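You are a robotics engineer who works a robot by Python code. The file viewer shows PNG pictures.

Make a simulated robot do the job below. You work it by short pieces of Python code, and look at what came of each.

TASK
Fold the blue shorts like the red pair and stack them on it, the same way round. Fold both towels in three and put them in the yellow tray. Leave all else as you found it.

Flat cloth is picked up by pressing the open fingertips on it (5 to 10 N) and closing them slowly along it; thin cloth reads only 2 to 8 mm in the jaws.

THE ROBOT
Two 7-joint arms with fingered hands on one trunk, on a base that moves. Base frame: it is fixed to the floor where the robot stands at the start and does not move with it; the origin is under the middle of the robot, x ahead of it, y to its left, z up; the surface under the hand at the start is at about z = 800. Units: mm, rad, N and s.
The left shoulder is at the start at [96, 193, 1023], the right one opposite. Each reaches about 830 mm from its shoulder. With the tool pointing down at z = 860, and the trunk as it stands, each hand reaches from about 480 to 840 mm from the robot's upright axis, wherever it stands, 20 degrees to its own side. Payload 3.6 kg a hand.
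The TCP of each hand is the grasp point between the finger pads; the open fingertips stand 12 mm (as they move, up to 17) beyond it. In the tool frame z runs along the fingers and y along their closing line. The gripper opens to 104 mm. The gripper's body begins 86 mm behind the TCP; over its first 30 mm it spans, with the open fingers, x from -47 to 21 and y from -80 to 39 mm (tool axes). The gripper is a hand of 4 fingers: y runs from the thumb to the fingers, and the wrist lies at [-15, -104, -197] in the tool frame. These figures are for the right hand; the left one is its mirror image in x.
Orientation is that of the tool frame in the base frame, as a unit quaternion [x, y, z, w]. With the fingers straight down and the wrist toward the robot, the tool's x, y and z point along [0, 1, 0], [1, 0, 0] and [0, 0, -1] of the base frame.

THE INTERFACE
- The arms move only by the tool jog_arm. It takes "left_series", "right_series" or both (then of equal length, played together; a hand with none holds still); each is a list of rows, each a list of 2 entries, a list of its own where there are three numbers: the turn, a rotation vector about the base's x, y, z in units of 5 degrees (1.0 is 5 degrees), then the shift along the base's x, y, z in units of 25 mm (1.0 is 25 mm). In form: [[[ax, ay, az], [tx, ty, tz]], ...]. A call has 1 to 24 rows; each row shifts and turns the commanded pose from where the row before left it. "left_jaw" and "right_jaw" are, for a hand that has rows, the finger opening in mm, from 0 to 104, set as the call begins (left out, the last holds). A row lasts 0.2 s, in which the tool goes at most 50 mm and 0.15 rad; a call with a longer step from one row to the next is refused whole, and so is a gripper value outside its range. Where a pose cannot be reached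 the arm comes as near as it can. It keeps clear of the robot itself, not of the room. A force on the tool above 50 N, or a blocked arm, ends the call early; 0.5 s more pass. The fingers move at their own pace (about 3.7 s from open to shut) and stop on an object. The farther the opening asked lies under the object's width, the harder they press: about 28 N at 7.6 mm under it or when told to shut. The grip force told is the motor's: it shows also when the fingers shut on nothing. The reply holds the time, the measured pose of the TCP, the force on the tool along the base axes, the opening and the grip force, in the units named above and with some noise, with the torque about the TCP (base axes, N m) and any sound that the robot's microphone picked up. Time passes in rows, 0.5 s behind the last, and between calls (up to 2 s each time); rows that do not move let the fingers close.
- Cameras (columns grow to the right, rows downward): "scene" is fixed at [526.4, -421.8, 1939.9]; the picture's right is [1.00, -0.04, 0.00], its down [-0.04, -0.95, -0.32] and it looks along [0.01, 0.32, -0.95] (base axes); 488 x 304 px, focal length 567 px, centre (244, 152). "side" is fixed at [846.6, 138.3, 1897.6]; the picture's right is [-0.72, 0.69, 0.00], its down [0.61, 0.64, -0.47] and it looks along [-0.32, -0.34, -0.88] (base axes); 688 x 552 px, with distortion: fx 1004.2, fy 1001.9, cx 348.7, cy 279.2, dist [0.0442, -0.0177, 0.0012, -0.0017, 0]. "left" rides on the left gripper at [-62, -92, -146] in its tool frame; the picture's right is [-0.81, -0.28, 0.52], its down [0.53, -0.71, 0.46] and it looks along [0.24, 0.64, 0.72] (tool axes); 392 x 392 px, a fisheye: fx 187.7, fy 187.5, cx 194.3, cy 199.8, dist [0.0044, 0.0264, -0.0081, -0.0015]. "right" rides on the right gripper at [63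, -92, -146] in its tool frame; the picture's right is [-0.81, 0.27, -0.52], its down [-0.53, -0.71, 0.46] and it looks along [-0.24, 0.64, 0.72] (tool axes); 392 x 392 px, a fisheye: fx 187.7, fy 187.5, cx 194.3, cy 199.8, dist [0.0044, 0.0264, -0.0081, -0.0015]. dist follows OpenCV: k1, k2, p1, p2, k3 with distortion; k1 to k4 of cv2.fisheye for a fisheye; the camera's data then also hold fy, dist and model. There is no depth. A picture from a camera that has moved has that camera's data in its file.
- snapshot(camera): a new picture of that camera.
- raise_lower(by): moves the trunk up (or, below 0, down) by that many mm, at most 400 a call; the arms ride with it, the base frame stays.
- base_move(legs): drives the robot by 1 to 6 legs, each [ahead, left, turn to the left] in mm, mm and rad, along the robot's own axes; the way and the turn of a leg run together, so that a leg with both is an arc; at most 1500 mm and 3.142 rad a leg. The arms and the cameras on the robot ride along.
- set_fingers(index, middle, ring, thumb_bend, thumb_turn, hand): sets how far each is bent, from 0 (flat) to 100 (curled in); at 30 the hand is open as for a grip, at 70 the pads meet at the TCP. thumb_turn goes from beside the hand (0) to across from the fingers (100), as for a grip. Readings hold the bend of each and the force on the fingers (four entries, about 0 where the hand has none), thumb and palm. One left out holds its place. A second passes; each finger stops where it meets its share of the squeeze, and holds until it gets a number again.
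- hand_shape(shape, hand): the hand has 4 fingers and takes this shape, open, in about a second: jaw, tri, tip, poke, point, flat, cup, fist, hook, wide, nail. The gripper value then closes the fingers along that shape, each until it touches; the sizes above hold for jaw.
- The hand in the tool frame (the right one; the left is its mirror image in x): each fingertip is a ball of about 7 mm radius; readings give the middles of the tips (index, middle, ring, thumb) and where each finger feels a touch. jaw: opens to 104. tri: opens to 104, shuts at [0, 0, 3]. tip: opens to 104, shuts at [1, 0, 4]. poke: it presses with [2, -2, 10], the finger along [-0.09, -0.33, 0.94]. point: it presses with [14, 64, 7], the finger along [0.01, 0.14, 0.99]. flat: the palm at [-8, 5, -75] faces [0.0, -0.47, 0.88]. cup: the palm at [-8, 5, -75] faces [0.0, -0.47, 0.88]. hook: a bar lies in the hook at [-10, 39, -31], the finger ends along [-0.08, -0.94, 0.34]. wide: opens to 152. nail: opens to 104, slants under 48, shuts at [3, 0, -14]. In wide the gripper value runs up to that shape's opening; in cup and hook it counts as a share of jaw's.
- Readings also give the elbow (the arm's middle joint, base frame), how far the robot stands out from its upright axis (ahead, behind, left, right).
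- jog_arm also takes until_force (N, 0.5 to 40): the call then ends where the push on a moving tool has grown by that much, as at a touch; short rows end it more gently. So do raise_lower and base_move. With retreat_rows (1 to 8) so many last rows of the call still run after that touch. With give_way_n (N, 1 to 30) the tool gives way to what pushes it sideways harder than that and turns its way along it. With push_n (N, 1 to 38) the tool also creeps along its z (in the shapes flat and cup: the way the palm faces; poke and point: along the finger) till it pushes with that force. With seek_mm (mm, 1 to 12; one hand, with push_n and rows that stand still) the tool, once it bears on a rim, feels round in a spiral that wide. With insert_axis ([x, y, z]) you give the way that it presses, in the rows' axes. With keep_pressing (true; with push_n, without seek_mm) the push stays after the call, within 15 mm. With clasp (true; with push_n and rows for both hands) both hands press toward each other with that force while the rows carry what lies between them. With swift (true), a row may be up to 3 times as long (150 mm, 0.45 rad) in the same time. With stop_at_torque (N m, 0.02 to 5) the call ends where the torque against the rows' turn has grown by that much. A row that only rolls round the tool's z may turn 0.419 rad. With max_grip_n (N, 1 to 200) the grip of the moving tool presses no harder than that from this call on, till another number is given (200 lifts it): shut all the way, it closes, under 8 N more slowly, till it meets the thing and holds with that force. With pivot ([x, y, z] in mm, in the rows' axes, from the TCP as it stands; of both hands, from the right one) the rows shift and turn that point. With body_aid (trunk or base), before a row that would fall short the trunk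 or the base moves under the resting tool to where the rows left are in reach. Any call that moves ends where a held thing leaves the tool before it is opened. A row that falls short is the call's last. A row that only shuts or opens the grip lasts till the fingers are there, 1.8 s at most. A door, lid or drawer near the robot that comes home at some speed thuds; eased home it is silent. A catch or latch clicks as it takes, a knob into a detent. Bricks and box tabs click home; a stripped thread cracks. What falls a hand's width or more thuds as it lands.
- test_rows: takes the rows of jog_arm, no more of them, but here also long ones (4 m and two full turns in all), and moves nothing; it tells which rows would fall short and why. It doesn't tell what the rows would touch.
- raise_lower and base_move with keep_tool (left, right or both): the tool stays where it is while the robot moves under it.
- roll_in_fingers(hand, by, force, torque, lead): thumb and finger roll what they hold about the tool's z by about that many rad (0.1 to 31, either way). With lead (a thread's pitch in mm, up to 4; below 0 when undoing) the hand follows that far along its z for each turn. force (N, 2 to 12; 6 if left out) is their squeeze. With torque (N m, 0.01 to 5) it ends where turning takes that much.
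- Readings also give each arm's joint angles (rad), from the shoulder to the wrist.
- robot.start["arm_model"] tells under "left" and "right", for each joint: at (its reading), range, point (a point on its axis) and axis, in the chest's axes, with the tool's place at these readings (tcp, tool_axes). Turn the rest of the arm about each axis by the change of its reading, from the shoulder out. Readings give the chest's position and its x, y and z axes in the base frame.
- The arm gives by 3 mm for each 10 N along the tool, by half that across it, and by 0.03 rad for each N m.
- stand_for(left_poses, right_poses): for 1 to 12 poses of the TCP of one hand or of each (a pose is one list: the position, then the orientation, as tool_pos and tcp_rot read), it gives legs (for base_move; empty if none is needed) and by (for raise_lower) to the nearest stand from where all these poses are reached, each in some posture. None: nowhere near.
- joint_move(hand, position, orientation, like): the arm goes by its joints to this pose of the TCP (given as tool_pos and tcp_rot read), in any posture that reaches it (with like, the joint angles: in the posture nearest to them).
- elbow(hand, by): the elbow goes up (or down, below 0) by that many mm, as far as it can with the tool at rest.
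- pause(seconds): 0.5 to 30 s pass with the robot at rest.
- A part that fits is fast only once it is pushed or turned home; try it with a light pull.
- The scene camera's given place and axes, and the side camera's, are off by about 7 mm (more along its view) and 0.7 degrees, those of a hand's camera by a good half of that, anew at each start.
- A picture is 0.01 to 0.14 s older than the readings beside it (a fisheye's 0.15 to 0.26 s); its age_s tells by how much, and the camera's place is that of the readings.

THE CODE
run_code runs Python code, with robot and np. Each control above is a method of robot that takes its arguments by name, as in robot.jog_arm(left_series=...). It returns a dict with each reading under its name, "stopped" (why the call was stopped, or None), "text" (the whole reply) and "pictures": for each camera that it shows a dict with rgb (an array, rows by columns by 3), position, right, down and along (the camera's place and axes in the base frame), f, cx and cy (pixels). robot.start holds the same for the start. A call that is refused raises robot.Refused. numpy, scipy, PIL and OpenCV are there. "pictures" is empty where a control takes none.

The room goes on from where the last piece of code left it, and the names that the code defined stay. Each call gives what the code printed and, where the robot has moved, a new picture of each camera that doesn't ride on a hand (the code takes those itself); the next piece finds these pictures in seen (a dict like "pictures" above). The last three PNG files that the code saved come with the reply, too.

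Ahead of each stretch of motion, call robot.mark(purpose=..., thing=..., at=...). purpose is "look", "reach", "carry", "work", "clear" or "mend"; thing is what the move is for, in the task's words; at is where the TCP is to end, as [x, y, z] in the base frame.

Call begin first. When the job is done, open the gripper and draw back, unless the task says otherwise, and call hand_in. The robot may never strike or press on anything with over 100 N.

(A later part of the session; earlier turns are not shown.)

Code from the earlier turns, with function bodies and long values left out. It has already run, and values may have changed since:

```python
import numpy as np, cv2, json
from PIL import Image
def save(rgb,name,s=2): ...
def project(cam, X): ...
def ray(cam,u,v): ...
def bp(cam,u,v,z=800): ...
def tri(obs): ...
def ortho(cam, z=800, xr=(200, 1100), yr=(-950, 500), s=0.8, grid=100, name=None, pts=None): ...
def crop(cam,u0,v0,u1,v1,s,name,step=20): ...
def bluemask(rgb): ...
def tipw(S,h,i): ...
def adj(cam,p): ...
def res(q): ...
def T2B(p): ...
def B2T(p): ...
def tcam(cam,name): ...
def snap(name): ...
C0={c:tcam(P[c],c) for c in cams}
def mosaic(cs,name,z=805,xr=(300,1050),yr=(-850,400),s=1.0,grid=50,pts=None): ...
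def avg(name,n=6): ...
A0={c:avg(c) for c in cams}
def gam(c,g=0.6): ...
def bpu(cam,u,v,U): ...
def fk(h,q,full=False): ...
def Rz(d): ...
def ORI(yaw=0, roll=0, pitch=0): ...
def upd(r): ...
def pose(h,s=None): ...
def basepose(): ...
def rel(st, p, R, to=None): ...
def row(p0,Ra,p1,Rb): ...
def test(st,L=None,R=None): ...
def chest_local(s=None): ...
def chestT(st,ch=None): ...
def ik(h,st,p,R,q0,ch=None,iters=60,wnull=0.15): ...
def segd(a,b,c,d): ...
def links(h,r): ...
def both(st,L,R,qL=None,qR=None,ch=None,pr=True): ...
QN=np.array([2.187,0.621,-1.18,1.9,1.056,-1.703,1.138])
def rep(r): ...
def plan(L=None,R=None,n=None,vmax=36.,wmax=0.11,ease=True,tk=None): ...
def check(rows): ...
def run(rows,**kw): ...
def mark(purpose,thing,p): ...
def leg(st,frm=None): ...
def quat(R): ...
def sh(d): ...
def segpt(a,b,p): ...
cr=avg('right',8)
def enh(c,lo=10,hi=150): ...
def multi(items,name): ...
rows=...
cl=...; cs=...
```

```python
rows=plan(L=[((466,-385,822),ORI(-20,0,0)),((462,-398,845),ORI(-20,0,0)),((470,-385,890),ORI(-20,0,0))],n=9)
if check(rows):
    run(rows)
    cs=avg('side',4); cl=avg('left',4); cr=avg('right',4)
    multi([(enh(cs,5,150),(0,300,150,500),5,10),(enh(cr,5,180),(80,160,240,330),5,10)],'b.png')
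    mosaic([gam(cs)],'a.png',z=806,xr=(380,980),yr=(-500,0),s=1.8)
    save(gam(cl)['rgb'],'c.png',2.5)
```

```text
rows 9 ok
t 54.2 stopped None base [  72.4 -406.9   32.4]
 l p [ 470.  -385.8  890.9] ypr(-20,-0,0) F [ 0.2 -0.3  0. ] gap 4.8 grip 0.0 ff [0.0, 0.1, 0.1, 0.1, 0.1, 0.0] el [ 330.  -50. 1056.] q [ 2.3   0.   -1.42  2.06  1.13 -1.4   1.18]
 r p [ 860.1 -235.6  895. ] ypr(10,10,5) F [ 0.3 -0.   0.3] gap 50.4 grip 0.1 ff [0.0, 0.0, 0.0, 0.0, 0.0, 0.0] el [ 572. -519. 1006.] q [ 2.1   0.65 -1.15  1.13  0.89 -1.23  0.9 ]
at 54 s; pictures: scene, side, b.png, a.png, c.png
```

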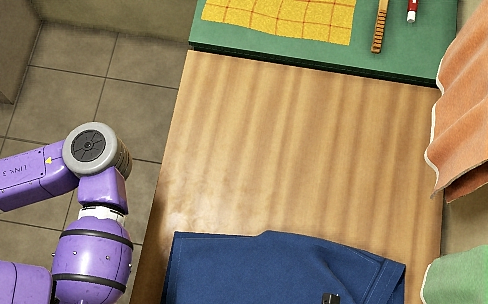

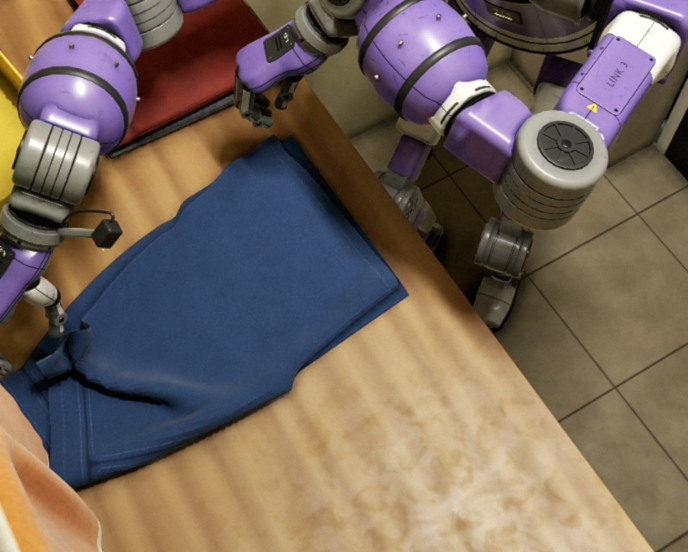

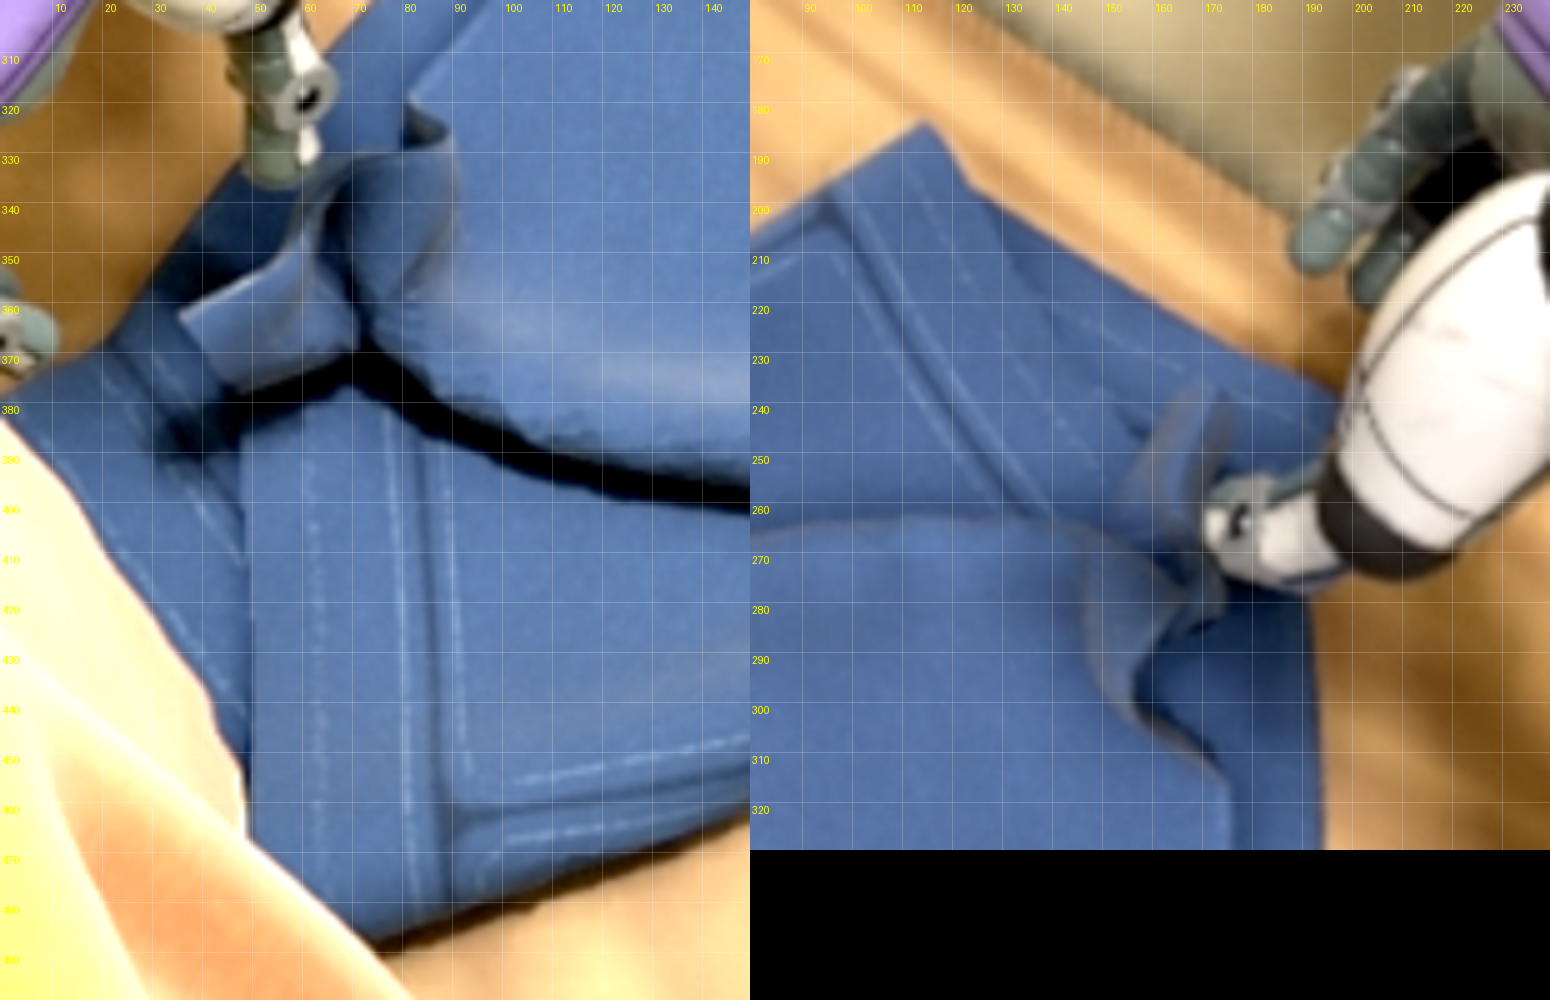

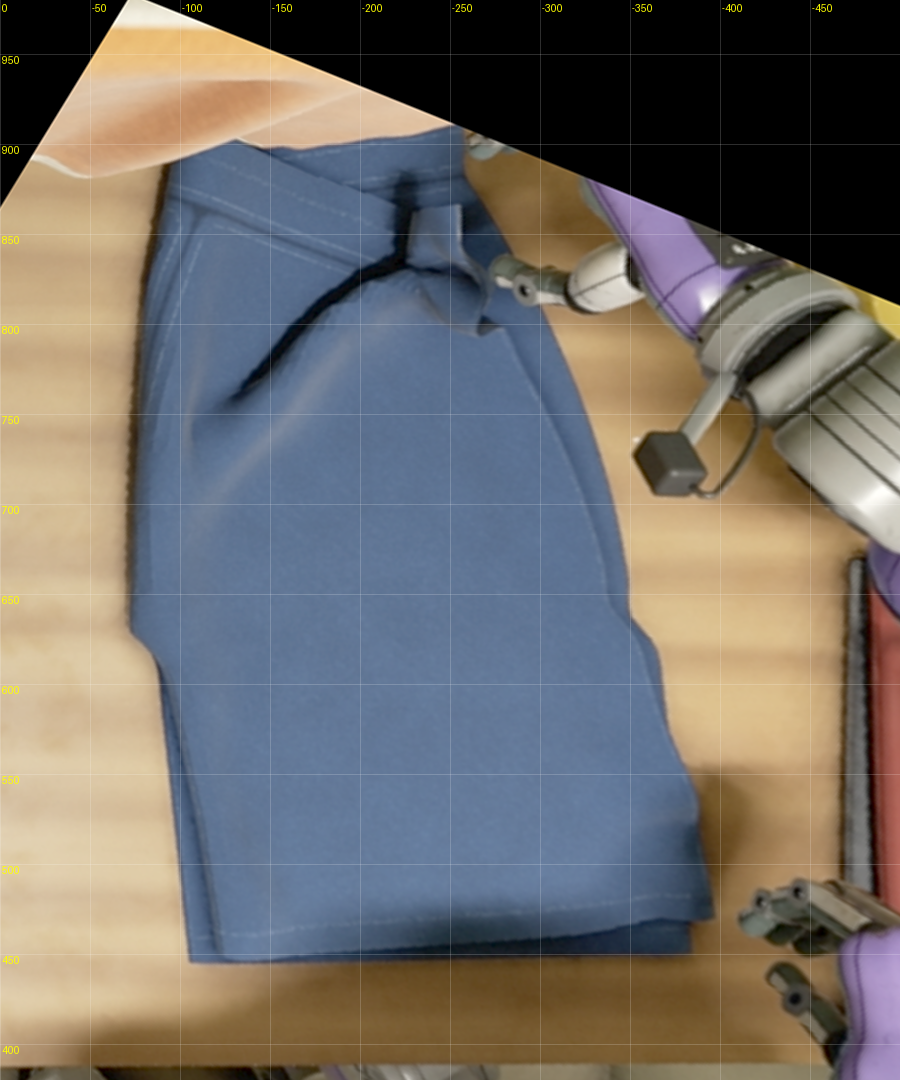

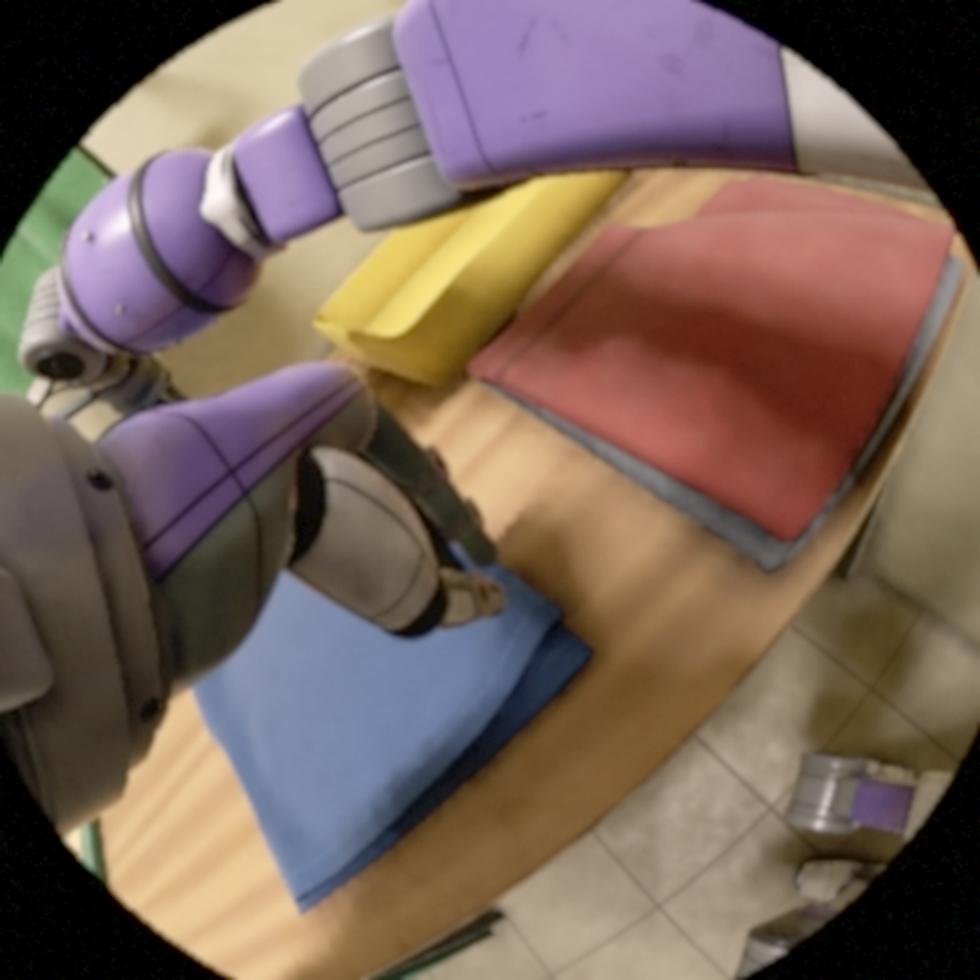

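```python
LOOK_RED=cl
rows=plan(R=[((780,-195,868),ORI(5,3,8)),((752,-178,828),ORI(0,0,10)),((775,-180,821.5),ORI(0,0,10)),((858,-190,821),ORI(0,0,12))],n=19,tk=[0,0.3,0.5,0.63,1])
if check(rows):
    mark('mend','blue shorts',(900,-250,821))
    run(rows,right_jaw=4)
    cs=avg('side',4); cr=avg('right',4)
    multi([(enh(cs,5,150),(0,300,150,500),5,10),(enh(cr,5,180),(80,160,240,330),5,10)],'b.png')
    mosaic([gam(cs)],'a.png',z=806,xr=(380,980),yr=(-500,0),s=1.8)
```

```text
rows 19 ok
t 58.4 stopped None base [  72.4 -406.9   32.4]
 l p [ 469.6 -385.3  890.7] ypr(-20,-0,0) F [ 0.2 -0.2  0.2] gap 4.8 grip 0.0 ff [0.0, 0.0, 0.1, 0.0, 0.0, 0.0] el [ 330.  -50. 1056.] q [ 2.3   0.   -1.41  2.06  1.13 -1.4   1.18]
 r p [ 857.1 -189.3  822. ] ypr(-0,0,12) F [-1.2 -0.5  2.2] gap 4.0 grip 0.2 ff [0.0, 0.1, 0.0, 0.0, 0.0, 0.0] el [ 562. -451.  981.] q [ 2.05  0.43 -1.32  1.    0.56 -1.28  1.21]
at 58 s; pictures: scene, side, _t.png, b.png, a.png
```

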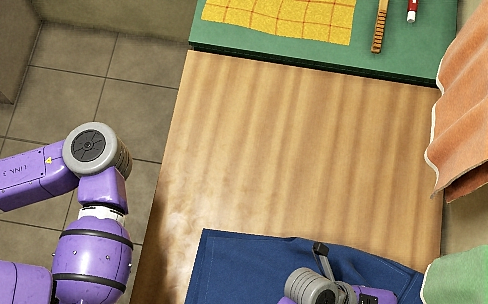

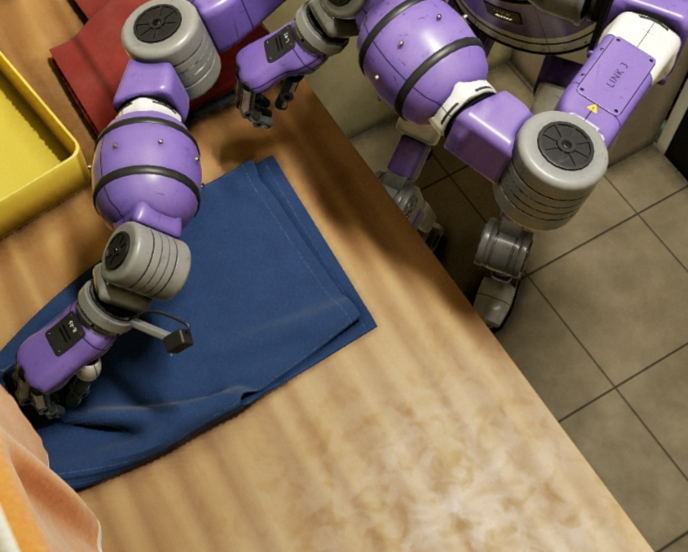

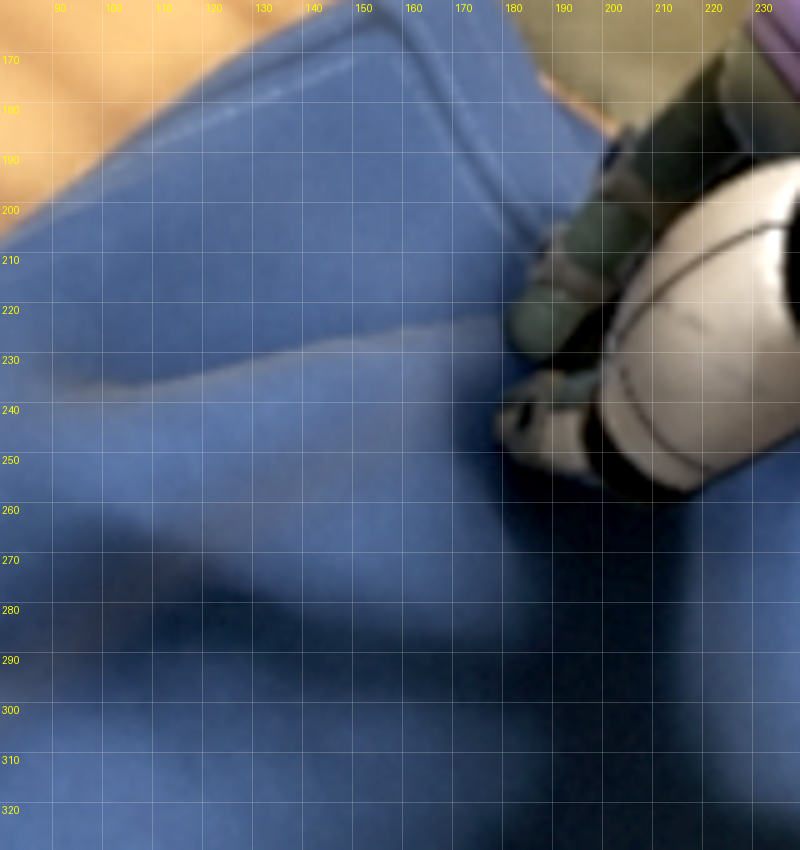

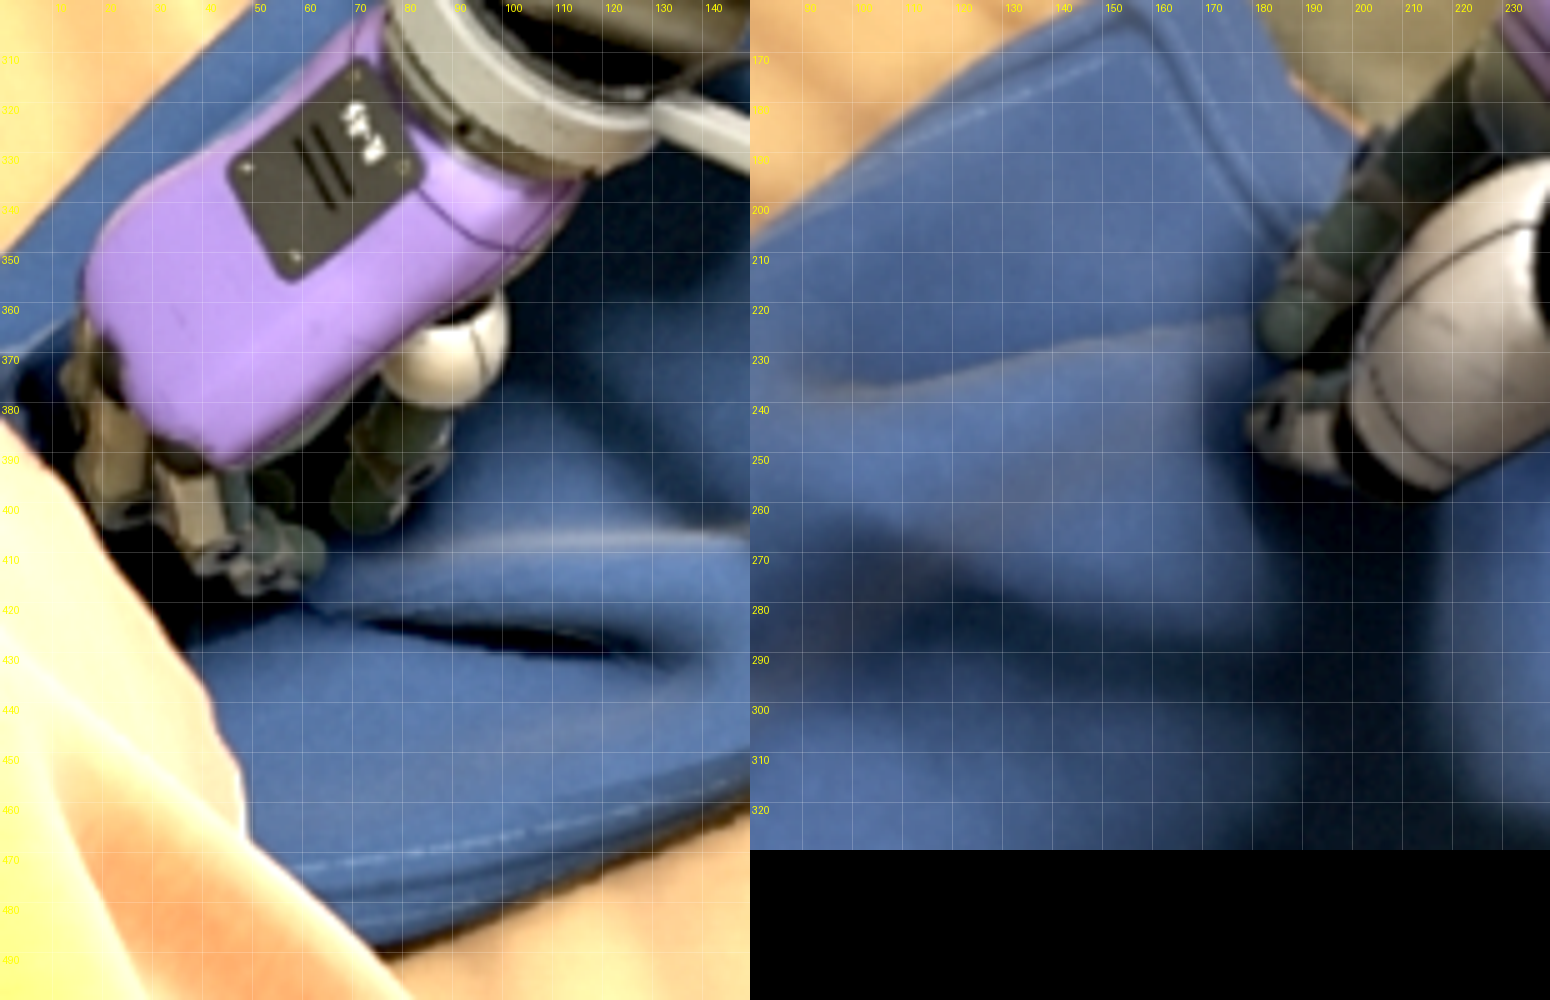

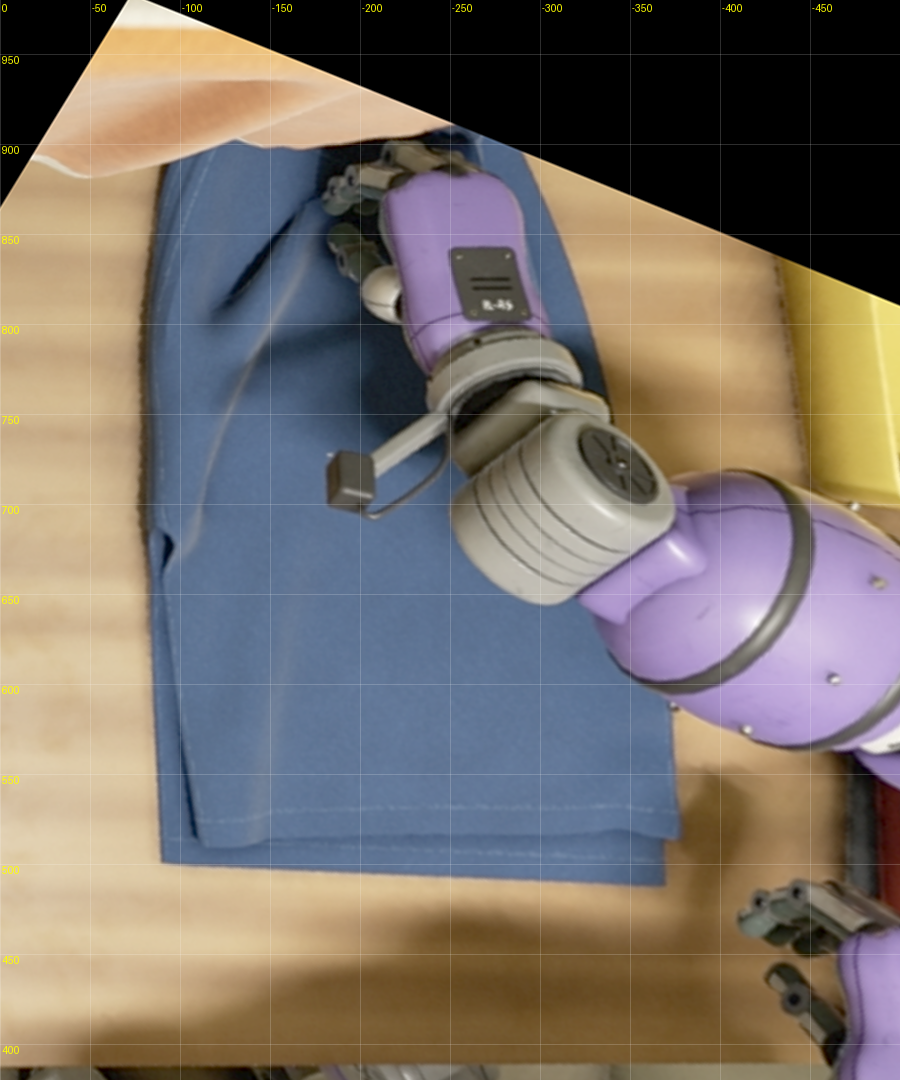

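```python
p,Rr=pose('right')
rows=plan(R=[((p[0]-72,p[1]+8,p[2]-1.5),Rr)],n=9)
if check(rows):
    run(rows)
    rows=plan(R=[((p[0]-72,p[1]+6,850),Rr),((p[0]-60,p[1]-50,900),ORI(15,5,8))],n=6)
    run(rows,right_jaw=50)
    cs=avg('side',4); cr=avg('right',4)
    multi([(enh(cs,5,150),(0,300,150,500),5,10),(enh(cr,5,180),(80,160,240,330),5,10)],'b.png')
    mosaic([gam(cs)],'a.png',z=806,xr=(380,980),yr=(-500,0),s=1.8)
    save(gam(cr)['rgb'],'c.png',2.5)
```

```text
rows 9 ok
t 60.7 stopped None base [  72.4 -406.9   32.4]
 l p [ 469.9 -385.3  890.6] ypr(-20,-0,0) F [ 0.3 -0.3  0. ] gap 4.8 grip 0.0 ff [0.0, 0.0, 0.1, 0.1, 0.0, 0.0] el [ 330.  -50. 1056.] q [ 2.3   0.   -1.41  2.06  1.13 -1.4   1.18]
 r p [ 785.9 -181.8  819.4] ypr(-0,0,12) F [ 1.2 -0.2  1. ] gap 4.8 grip 0.0 ff [0.0, 0.1, 0.0, 0.0, 0.0, 0.0] el [ 565. -476.  972.] q [ 2.01  0.51 -1.35  1.37  0.54 -1.49  1.4 ]
t 62.3 stopped None base [  72.4 -406.9   32.4]
 l p [ 469.8 -385.2  890.6] ypr(-20,-0,0) F [ 0.3 -0.3 -0.1] gap 4.8 grip 0.1 ff [0.0, 0.1, 0.0, 0.0, 0.0, 0.0] el [ 330.  -50. 1056.] q [ 2.3   0.   -1.41  2.06  1.13 -1.4   1.18]
 r p [ 796.7 -239.5  900.7] ypr(15,5,8) F [0.5 0.2 0.2] gap 50.2 grip 0.1 ff [0.0, 0.0, 0.0, 0.0, 0.0, 0.0] el [ 569. -560. 1003.] q [ 2.09  0.78 -1.2   1.52  0.84 -1.36  1.03]
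at 62 s; pictures: scene, side, b.png, a.png, c.png
```

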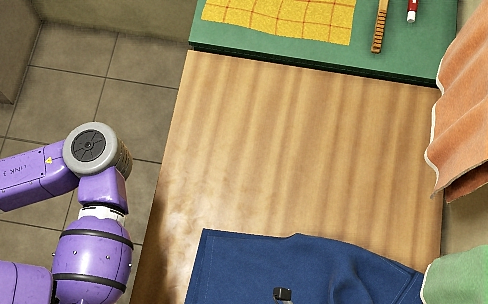

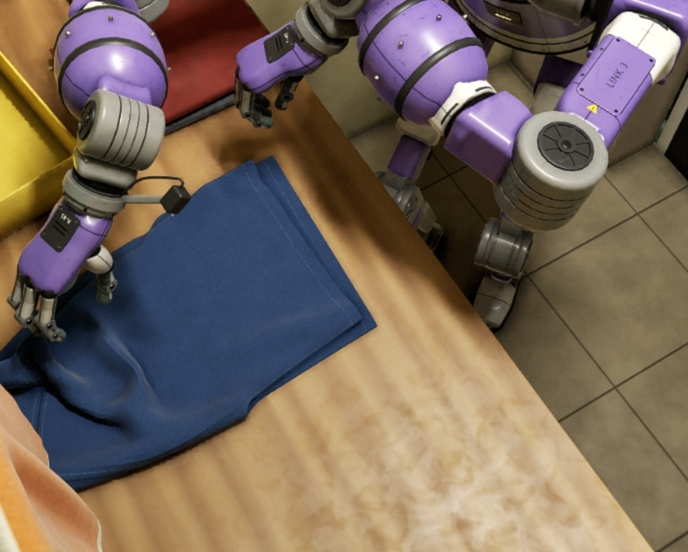

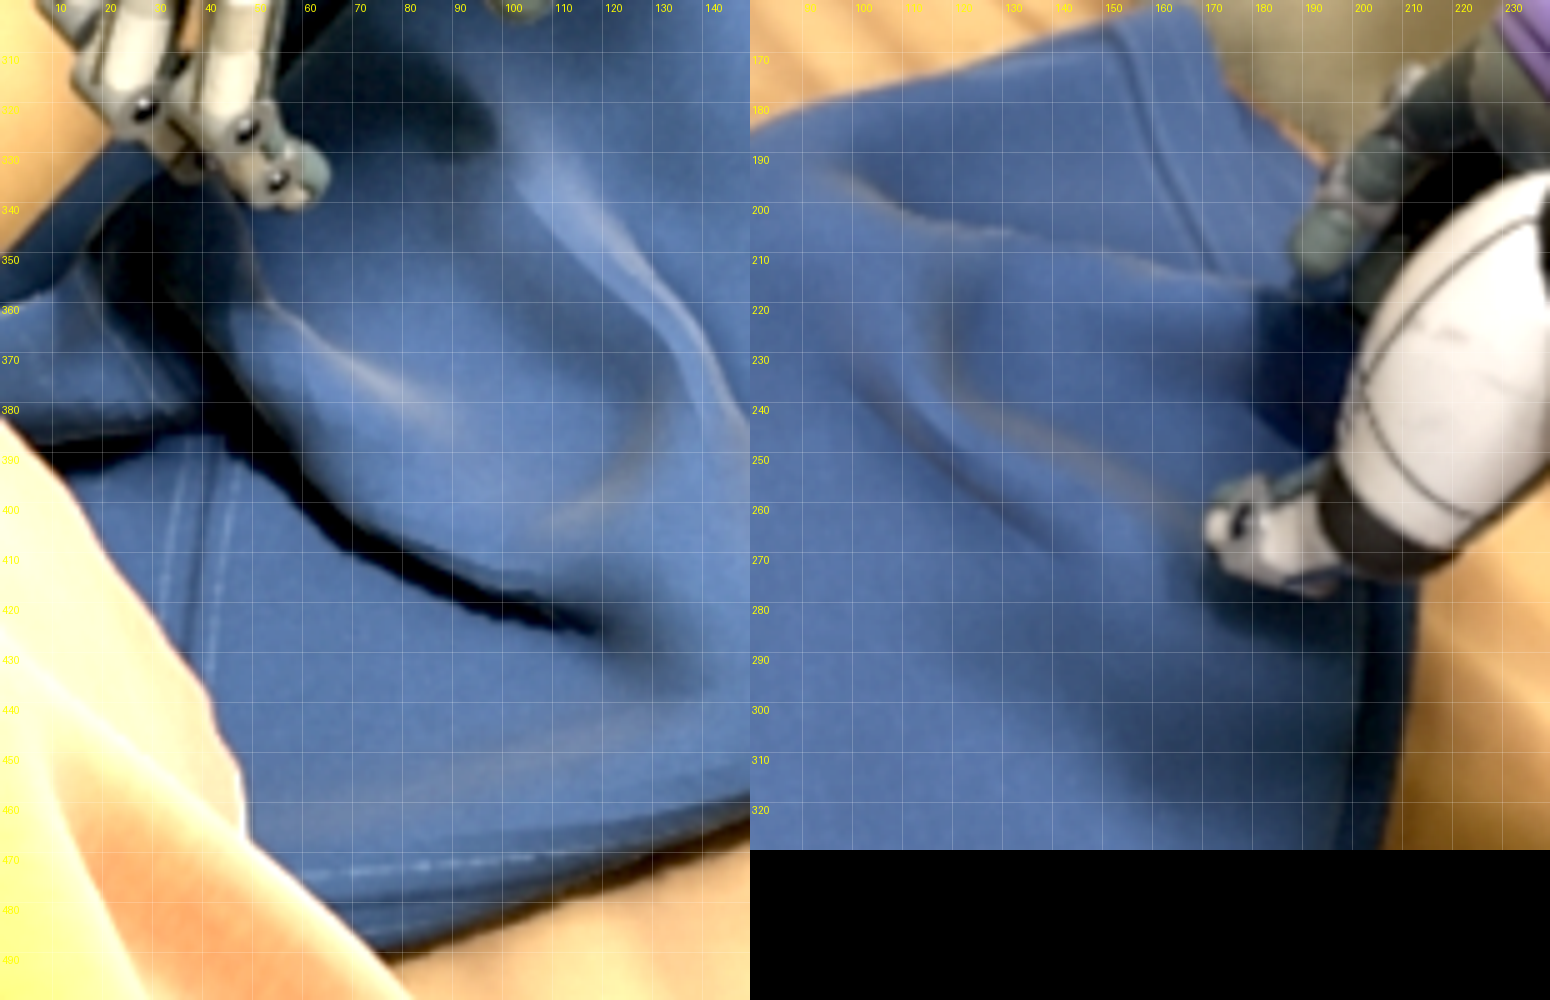

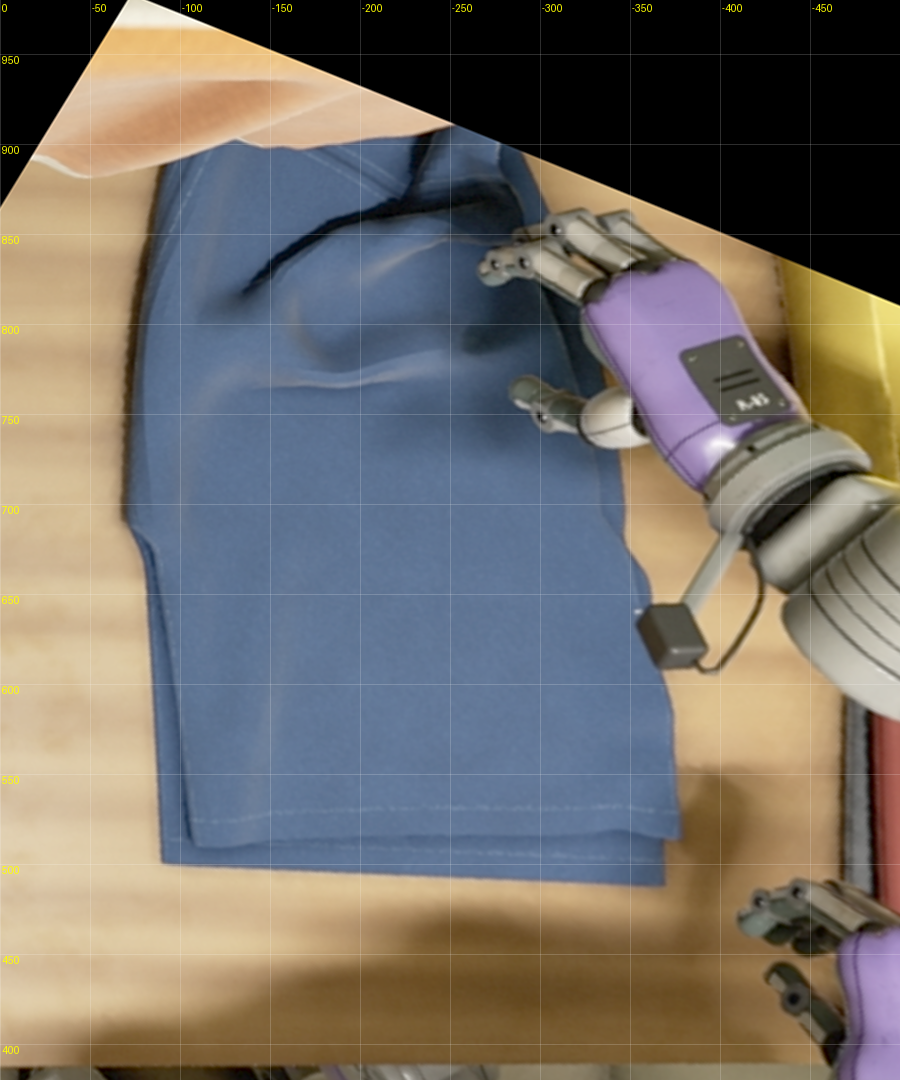

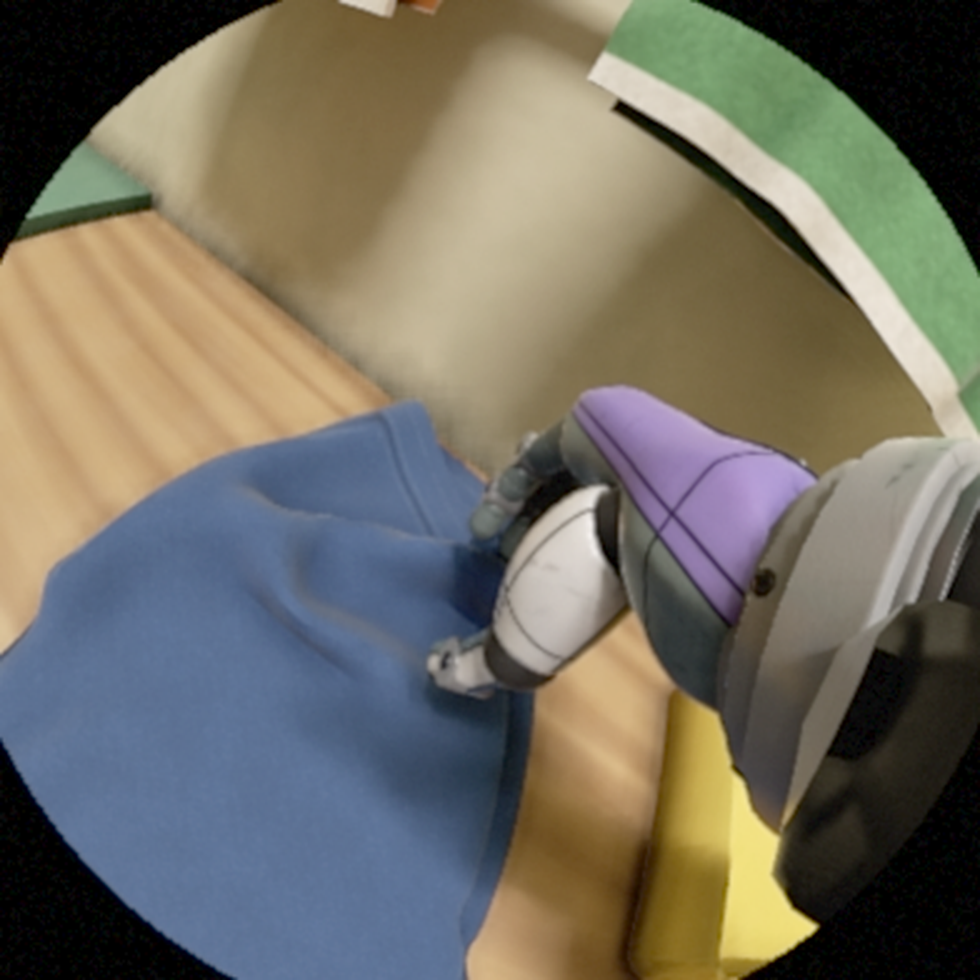

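```python
c=LOOK_RED
crop(gam(c,0.7),110,50,392,250,4.6,'a.png',step=10)
s0=A0['side']
print('red far-left',tri([(s0,109,150),(c,187.5,148.5)]))
print('red far-right',tri([(s0,49,49),(c,244,90.5)]))
print('red near-left',tri([(s0,284,61),(c,316,216.5),(C0['right'],242.5,341)]))
print('red near-right',tri([(c,381,89),(C0['right'],303,370)]))
print('hem in',tri([(s0,88,20),(c,279,86)]))
for z in (820,830): print('hem out',bp(c,297,72,z).round())
mosaic([gam(c,0.7)],'b.png',z=824,xr=(330,1000),yr=(-900,-380),s=1.5)
print('floor/wall',[bp(s0,*p,0).round() for p in [(380,124),(440,94),(510,61)]])
```

```text
red far-left (array([ 667.8, -476.6,  819.6]), array([1.7, 1.7]))
red far-right (array([ 666.3, -664.9,  823.3]), array([1.3, 1.3]))
red near-left (array([ 403.7, -486.8,  820.7]), array([1.7, 3.6, 4.3]))
red near-right (array([ 407. , -799.9,  805.5]), array([3., 3.]))
hem in (array([ 596.6, -697.9,  817. ]), array([6.6, 6.6]))
hem out [ 587. -771.  820.]
hem out [ 576. -755.  830.]
floor/wall [array([   3., -823.,    0.]), array([-164., -823.,    0.]), array([-362., -819.,    0.])]
at 62 s; pictures: a.png, b.png
```

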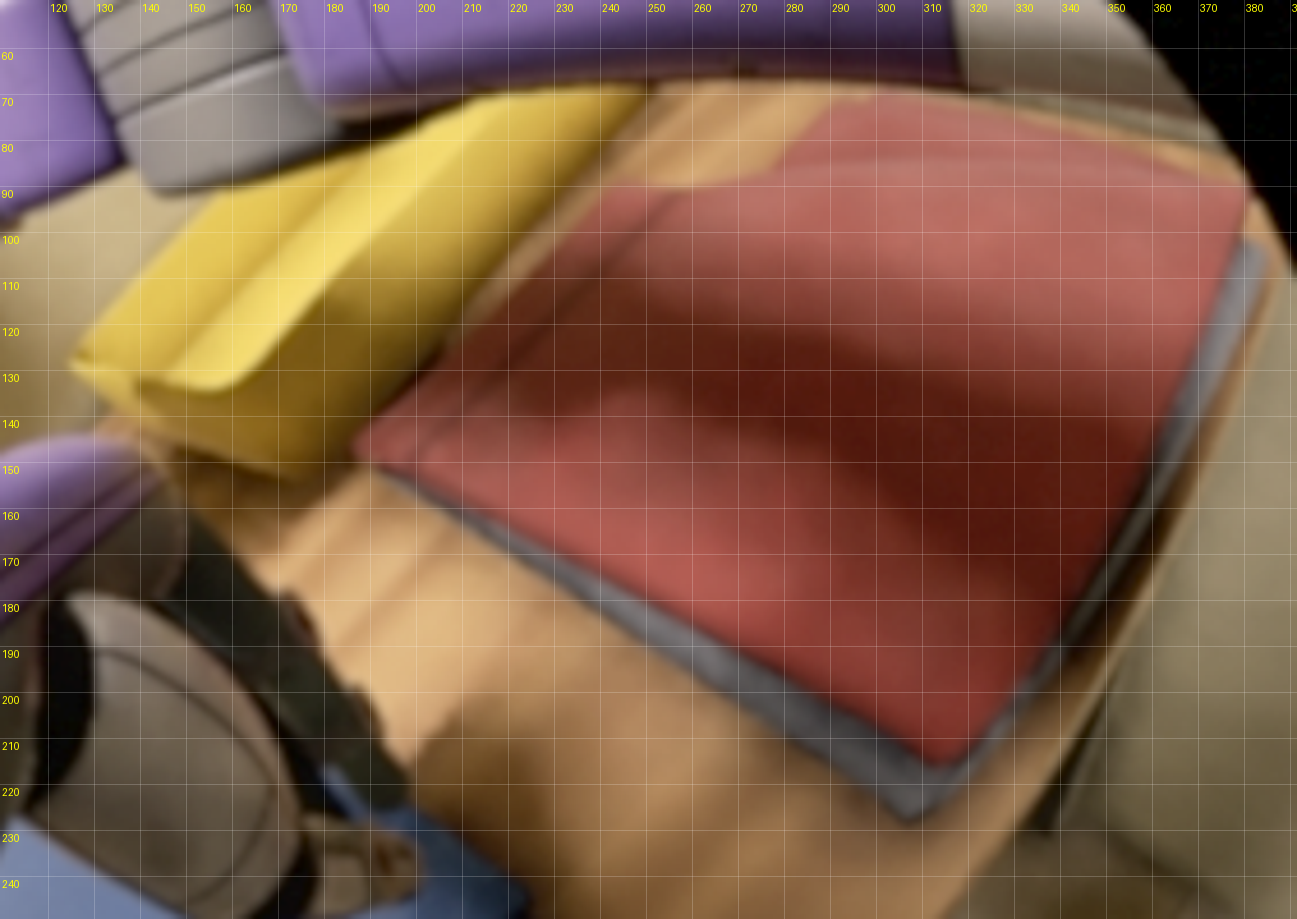

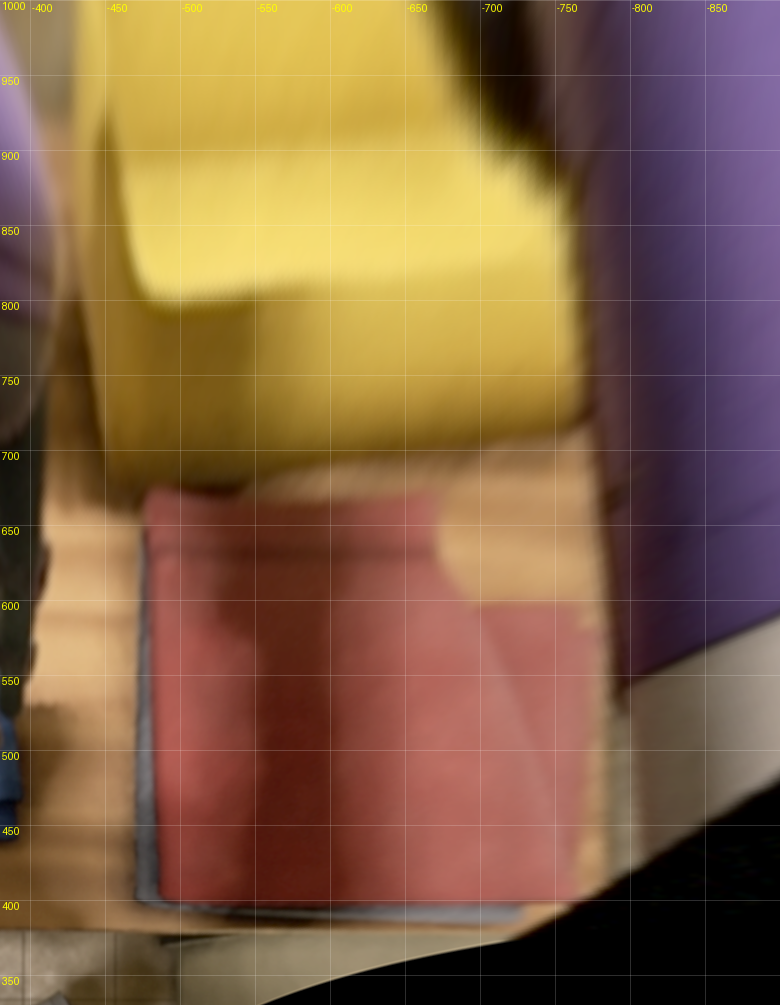

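```python
import itertools,time
def track(h,st,path,q0,ch=None):
    out=[];q=q0
    for p,R in path:
        r=ik(h,st,p,R,q,ch,iters=30); q=r['q']; out.append(r)
    return out
def evalst(st,pl,pr,ch=None,pr_=True):
    a=track('left',st,pl,QN,ch); b=track('right',st,pr,QN,ch)
    d=min(min(segd(*s,*t) for s in links('left',x) for t in links('right',y)) for x,y in zip(a,b))
    loc=lambda p: Rz(-st[2])@(p-[st[0],st[1],0])
    info=dict(err=round(max(r['err'] for r in a+b),1),mL=round(min(r['marg'].min() for r in a),2),mR=round(min(r['marg'].min() for r in b),2),d=round(d),elR=round(min(r['el'][1] for r in b)),
      wL=loc(a[-1]['wr']).round().tolist(),wR=loc(b[-1]['wr']).round().tolist())
    if pr_: print(st,info)
    return info,a,b
t0=time.time()
for yl in (0,-20):
  pl=[((670,-516,1090),ORI(yl,0,45)),((550,-516,970),ORI(yl,0,35)),((425,-516,845),ORI(yl,0,20))]
  pr=[((670,-711,1090),ORI(0,0,45)),((550,-711,970),ORI(0,0,35)),((425,-711,845),ORI(0,0,20))]
  print('yl',yl)
  for st in [(0,-300,-30),(0,-250,-30),(30,-220,-35),(60,-200,-40),(0,-300,-20),(-30,-350,-20),(30,-250,-45)]:
    evalst(st,pl,pr)
print(time.time()-t0)
def P7(p,R): return [float(x) for x in T2B(p)]+quat(R)
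r=robot.stand_for(left_poses=[P7(*x) for x in pl],right_poses=[P7(*x) for x in pr]); print(r['text'])
```

```text
yl 0
(0, -300, -30) {'err': np.float64(0.0), 'mL': np.float64(0.04), 'mR': np.float64(0.39), 'd': 70, 'elR': -824, 'wL': [325.0, -44.0, 995.0], 'wR': [438.0, -239.0, 995.0]}
(0, -250, -30) {'err': np.float64(0.0), 'mL': np.float64(0.05), 'mR': np.float64(0.52), 'd': 70, 'elR': -776, 'wL': [350.0, -88.0, 995.0], 'wR': [463.0, -283.0, 995.0]}
(30, -220, -35) {'err': np.float64(0.0), 'mL': np.float64(0.06), 'mR': np.float64(0.59), 'd': 70, 'elR': -742, 'wL': [349.0, -99.0, 995.0], 'wR': [478.0, -283.0, 995.0]}
(60, -200, -40) {'err': np.float64(0.0), 'mL': np.float64(0.05), 'mR': np.float64(0.64), 'd': 70, 'elR': -717, 'wL': [346.0, -102.0, 995.0], 'wR': [491.0, -275.0, 995.0]}
(0, -300, -20) {'err': np.float64(0.0), 'mL': np.float64(0.07), 'mR': np.float64(0.28), 'd': 70, 'elR': -826, 'wL': [313.0, -100.0, 995.0], 'wR': [389.0, -312.0, 995.0]}
(-30, -350, -20) {'err': np.float64(0.0), 'mL': np.float64(0.07), 'mR': np.float64(0.25), 'd': 70, 'elR': -874, 'wL': [324.0, -43.0, 995.0], 'wR': [401.0, -254.0, 995.0]}
(30, -250, -45) {'err': np.float64(0.2), 'mL': np.float64(0.0), 'mR': np.float64(0.43), 'd': 70, 'elR': -763, 'wL': [340.0, -15.0, 995.0], 'wR': [499.0, -174.0, 995.0]}
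yl -20
(0, -300, -30) {'err': np.float64(0.0), 'mL': np.float64(0.12), 'mR': np.float64(0.39), 'd': 121, 'elR': -824, 'wL': [310.0, 11.0, 995.0], 'wR': [438.0, -239.0, 995.0]}
(0, -250, -30) {'err': np.float64(0.0), 'mL': np.float64(0.14), 'mR': np.float64(0.52), 'd': 121, 'elR': -776, 'wL': [335.0, -32.0, 995.0], 'wR': [463.0, -283.0, 995.0]}
(30, -220, -35) {'err': np.float64(0.0), 'mL': np.float64(0.12), 'mR': np.float64(0.59), 'd': 121, 'elR': -742, 'wL': [330.0, -44.0, 995.0], 'wR': [478.0, -283.0, 995.0]}
(60, -200, -40) {'err': np.float64(0.0), 'mL': np.float64(0.06), 'mR': np.float64(0.64), 'd': 121, 'elR': -717, 'wL': [322.0, -50.0, 995.0], 'wR': [491.0, -275.0, 995.0]}
(0, -300, -20) {'err': np.float64(0.0), 'mL': np.float64(0.15), 'mR': np.float64(0.28), 'd': 121, 'elR': -826, 'wL': [308.0, -43.0, 995.0], 'wR': [389.0, -312.0, 995.0]}
(-30, -350, -20) {'err': np.float64(0.0), 'mL': np.float64(0.15), 'mR': np.float64(0.25), 'd': 121, 'elR': -874, 'wL': [319.0, 15.0, 995.0], 'wR': [401.0, -254.0, 995.0]}
(30, -250, -45) {'err': np.float64(0.0), 'mL': np.float64(0.05), 'mR': np.float64(0.43), 'd': 121, 'elR': -763, 'wL': [311.0, 35.0, 995.0], 'wR': [499.0, -174.0, 995.0]}
0.5822818279266357
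legs: [[75.0, 0.0, 0.0]]
by: 200.0
at 62 s; pictures: scene, side
```

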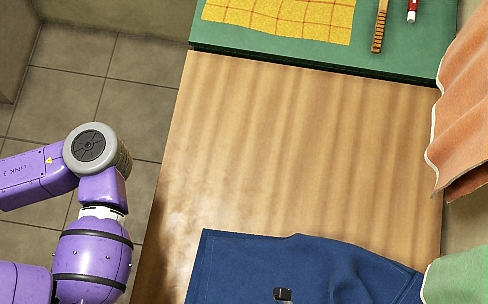

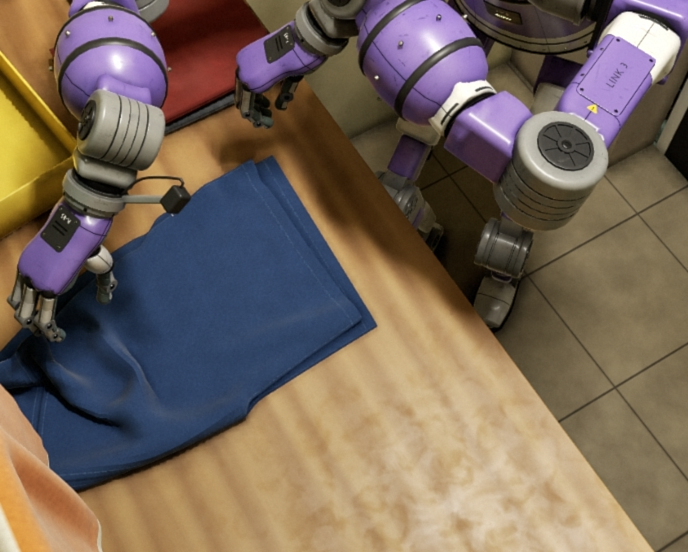

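```python
best=[]
for yl,yr in [(-20,0),(-25,-10)]:
 for pe in (10,25):
  pl=[((650,-512,1095),ORI(yl,0,45)),((540,-512,970),ORI(yl,0,32)),((420,-512,842),ORI(yl,0,pe))]
  pr=[((650,-705,1095),ORI(yr,0,45)),((540,-705,970),ORI(yr,0,32)),((420,-705,842),ORI(yr,0,pe))]
  for st in itertools.product((-20,10,40,70),(-170,-200,-230),(-25,-32,-39)):
    info,a,b=evalst(st,pl,pr,pr_=False)
    if info['err']<1 and info['elR']>-735 and info['wL'][0]>320: best.append((min(info['mL'],info['mR']),st,yl,yr,pe,info,int(a[-1]['marg'].argmin())+1))
best.sort(key=lambda x:-x[0])
for b in best[:12]: print(b)
```

```text
(np.float64(0.31), (-20, -170, -25), -25, -10, 10, {'err': np.float64(0.0), 'mL': np.float64(0.31), 'mR': np.float64(0.74), 'd': 108, 'elR': -698, 'wL': [406.0, -109.0, 1018.0], 'wR': [496.0, -349.0, 1018.0]}, 6)
(np.float64(0.29), (-20, -200, -25), -25, -10, 10, {'err': np.float64(0.0), 'mL': np.float64(0.29), 'mR': np.float64(0.66), 'd': 108, 'elR': -728, 'wL': [394.0, -82.0, 1018.0], 'wR': [484.0, -322.0, 1018.0]}, 6)
(np.float64(0.29), (10, -170, -25), -25, -10, 10, {'err': np.float64(0.0), 'mL': np.float64(0.29), 'mR': np.float64(0.66), 'd': 108, 'elR': -698, 'wL': [379.0, -122.0, 1018.0], 'wR': [469.0, -362.0, 1018.0]}, 6)
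(np.float64(0.28), (10, -200, -25), -25, -10, 10, {'err': np.float64(0.0), 'mL': np.float64(0.28), 'mR': np.float64(0.56), 'd': 108, 'elR': -728, 'wL': [366.0, -94.0, 1018.0], 'wR': [456.0, -334.0, 1018.0]}, 6)
(np.float64(0.28), (40, -170, -25), -25, -10, 10, {'err': np.float64(0.0), 'mL': np.float64(0.28), 'mR': np.float64(0.58), 'd': 108, 'elR': -699, 'wL': [352.0, -134.0, 1018.0], 'wR': [442.0, -374.0, 1018.0]}, 6)
(np.float64(0.27), (-20, -170, -25), -20, 0, 10, {'err': np.float64(0.0), 'mL': np.float64(0.27), 'mR': np.float64(0.74), 'd': 112, 'elR': -698, 'wL': [405.0, -121.0, 1018.0], 'wR': [507.0, -370.0, 1018.0]}, 6)
(np.float64(0.27), (-20, -200, -25), -20, 0, 10, {'err': np.float64(0.0), 'mL': np.float64(0.27), 'mR': np.float64(0.73), 'd': 112, 'elR': -728, 'wL': [393.0, -94.0, 1018.0], 'wR': [494.0, -343.0, 1018.0]}, 6)
(np.float64(0.27), (-20, -170, -32), -25, -10, 10, {'err': np.float64(0.0), 'mL': np.float64(0.27), 'mR': np.float64(0.7), 'd': 108, 'elR': -694, 'wL': [416.0, -59.0, 1018.0], 'wR': [535.0, -286.0, 1018.0]}, 6)
(np.float64(0.27), (-20, -200, -32), -25, -10, 10, {'err': np.float64(0.0), 'mL': np.float64(0.27), 'mR': np.float64(0.72), 'd': 108, 'elR': -723, 'wL': [401.0, -33.0, 1018.0], 'wR': [519.0, -260.0, 1018.0]}, 6)
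(np.float64(0.26), (10, -170, -25), -20, 0, 10, {'err': np.float64(0.0), 'mL': np.float64(0.26), 'mR': np.float64(0.75), 'd': 112, 'elR': -698, 'wL': [378.0, -134.0, 1018.0], 'wR': [480.0, -383.0, 1018.0]}, 6)
(np.float64(0.26), (10, -170, -32), -25, -10, 10, {'err': np.float64(0.0), 'mL': np.float64(0.26), 'mR': np.float64(0.74), 'd': 108, 'elR': -696, 'wL': [391.0, -75.0, 1018.0], 'wR': [510.0, -302.0, 1018.0]}, 6)
(np.float64(0.26), (10, -200, -32), -25, -10, 10, {'err': np.float64(0.0), 'mL': np.float64(0.26), 'mR': np.float64(0.65), 'd': 108, 'elR': -726, 'wL': [375.0, -49.0, 1018.0], 'wR': [494.0, -276.0, 1018.0]}, 6)
at 62 s; pictures: none, as the robot has not moved
```

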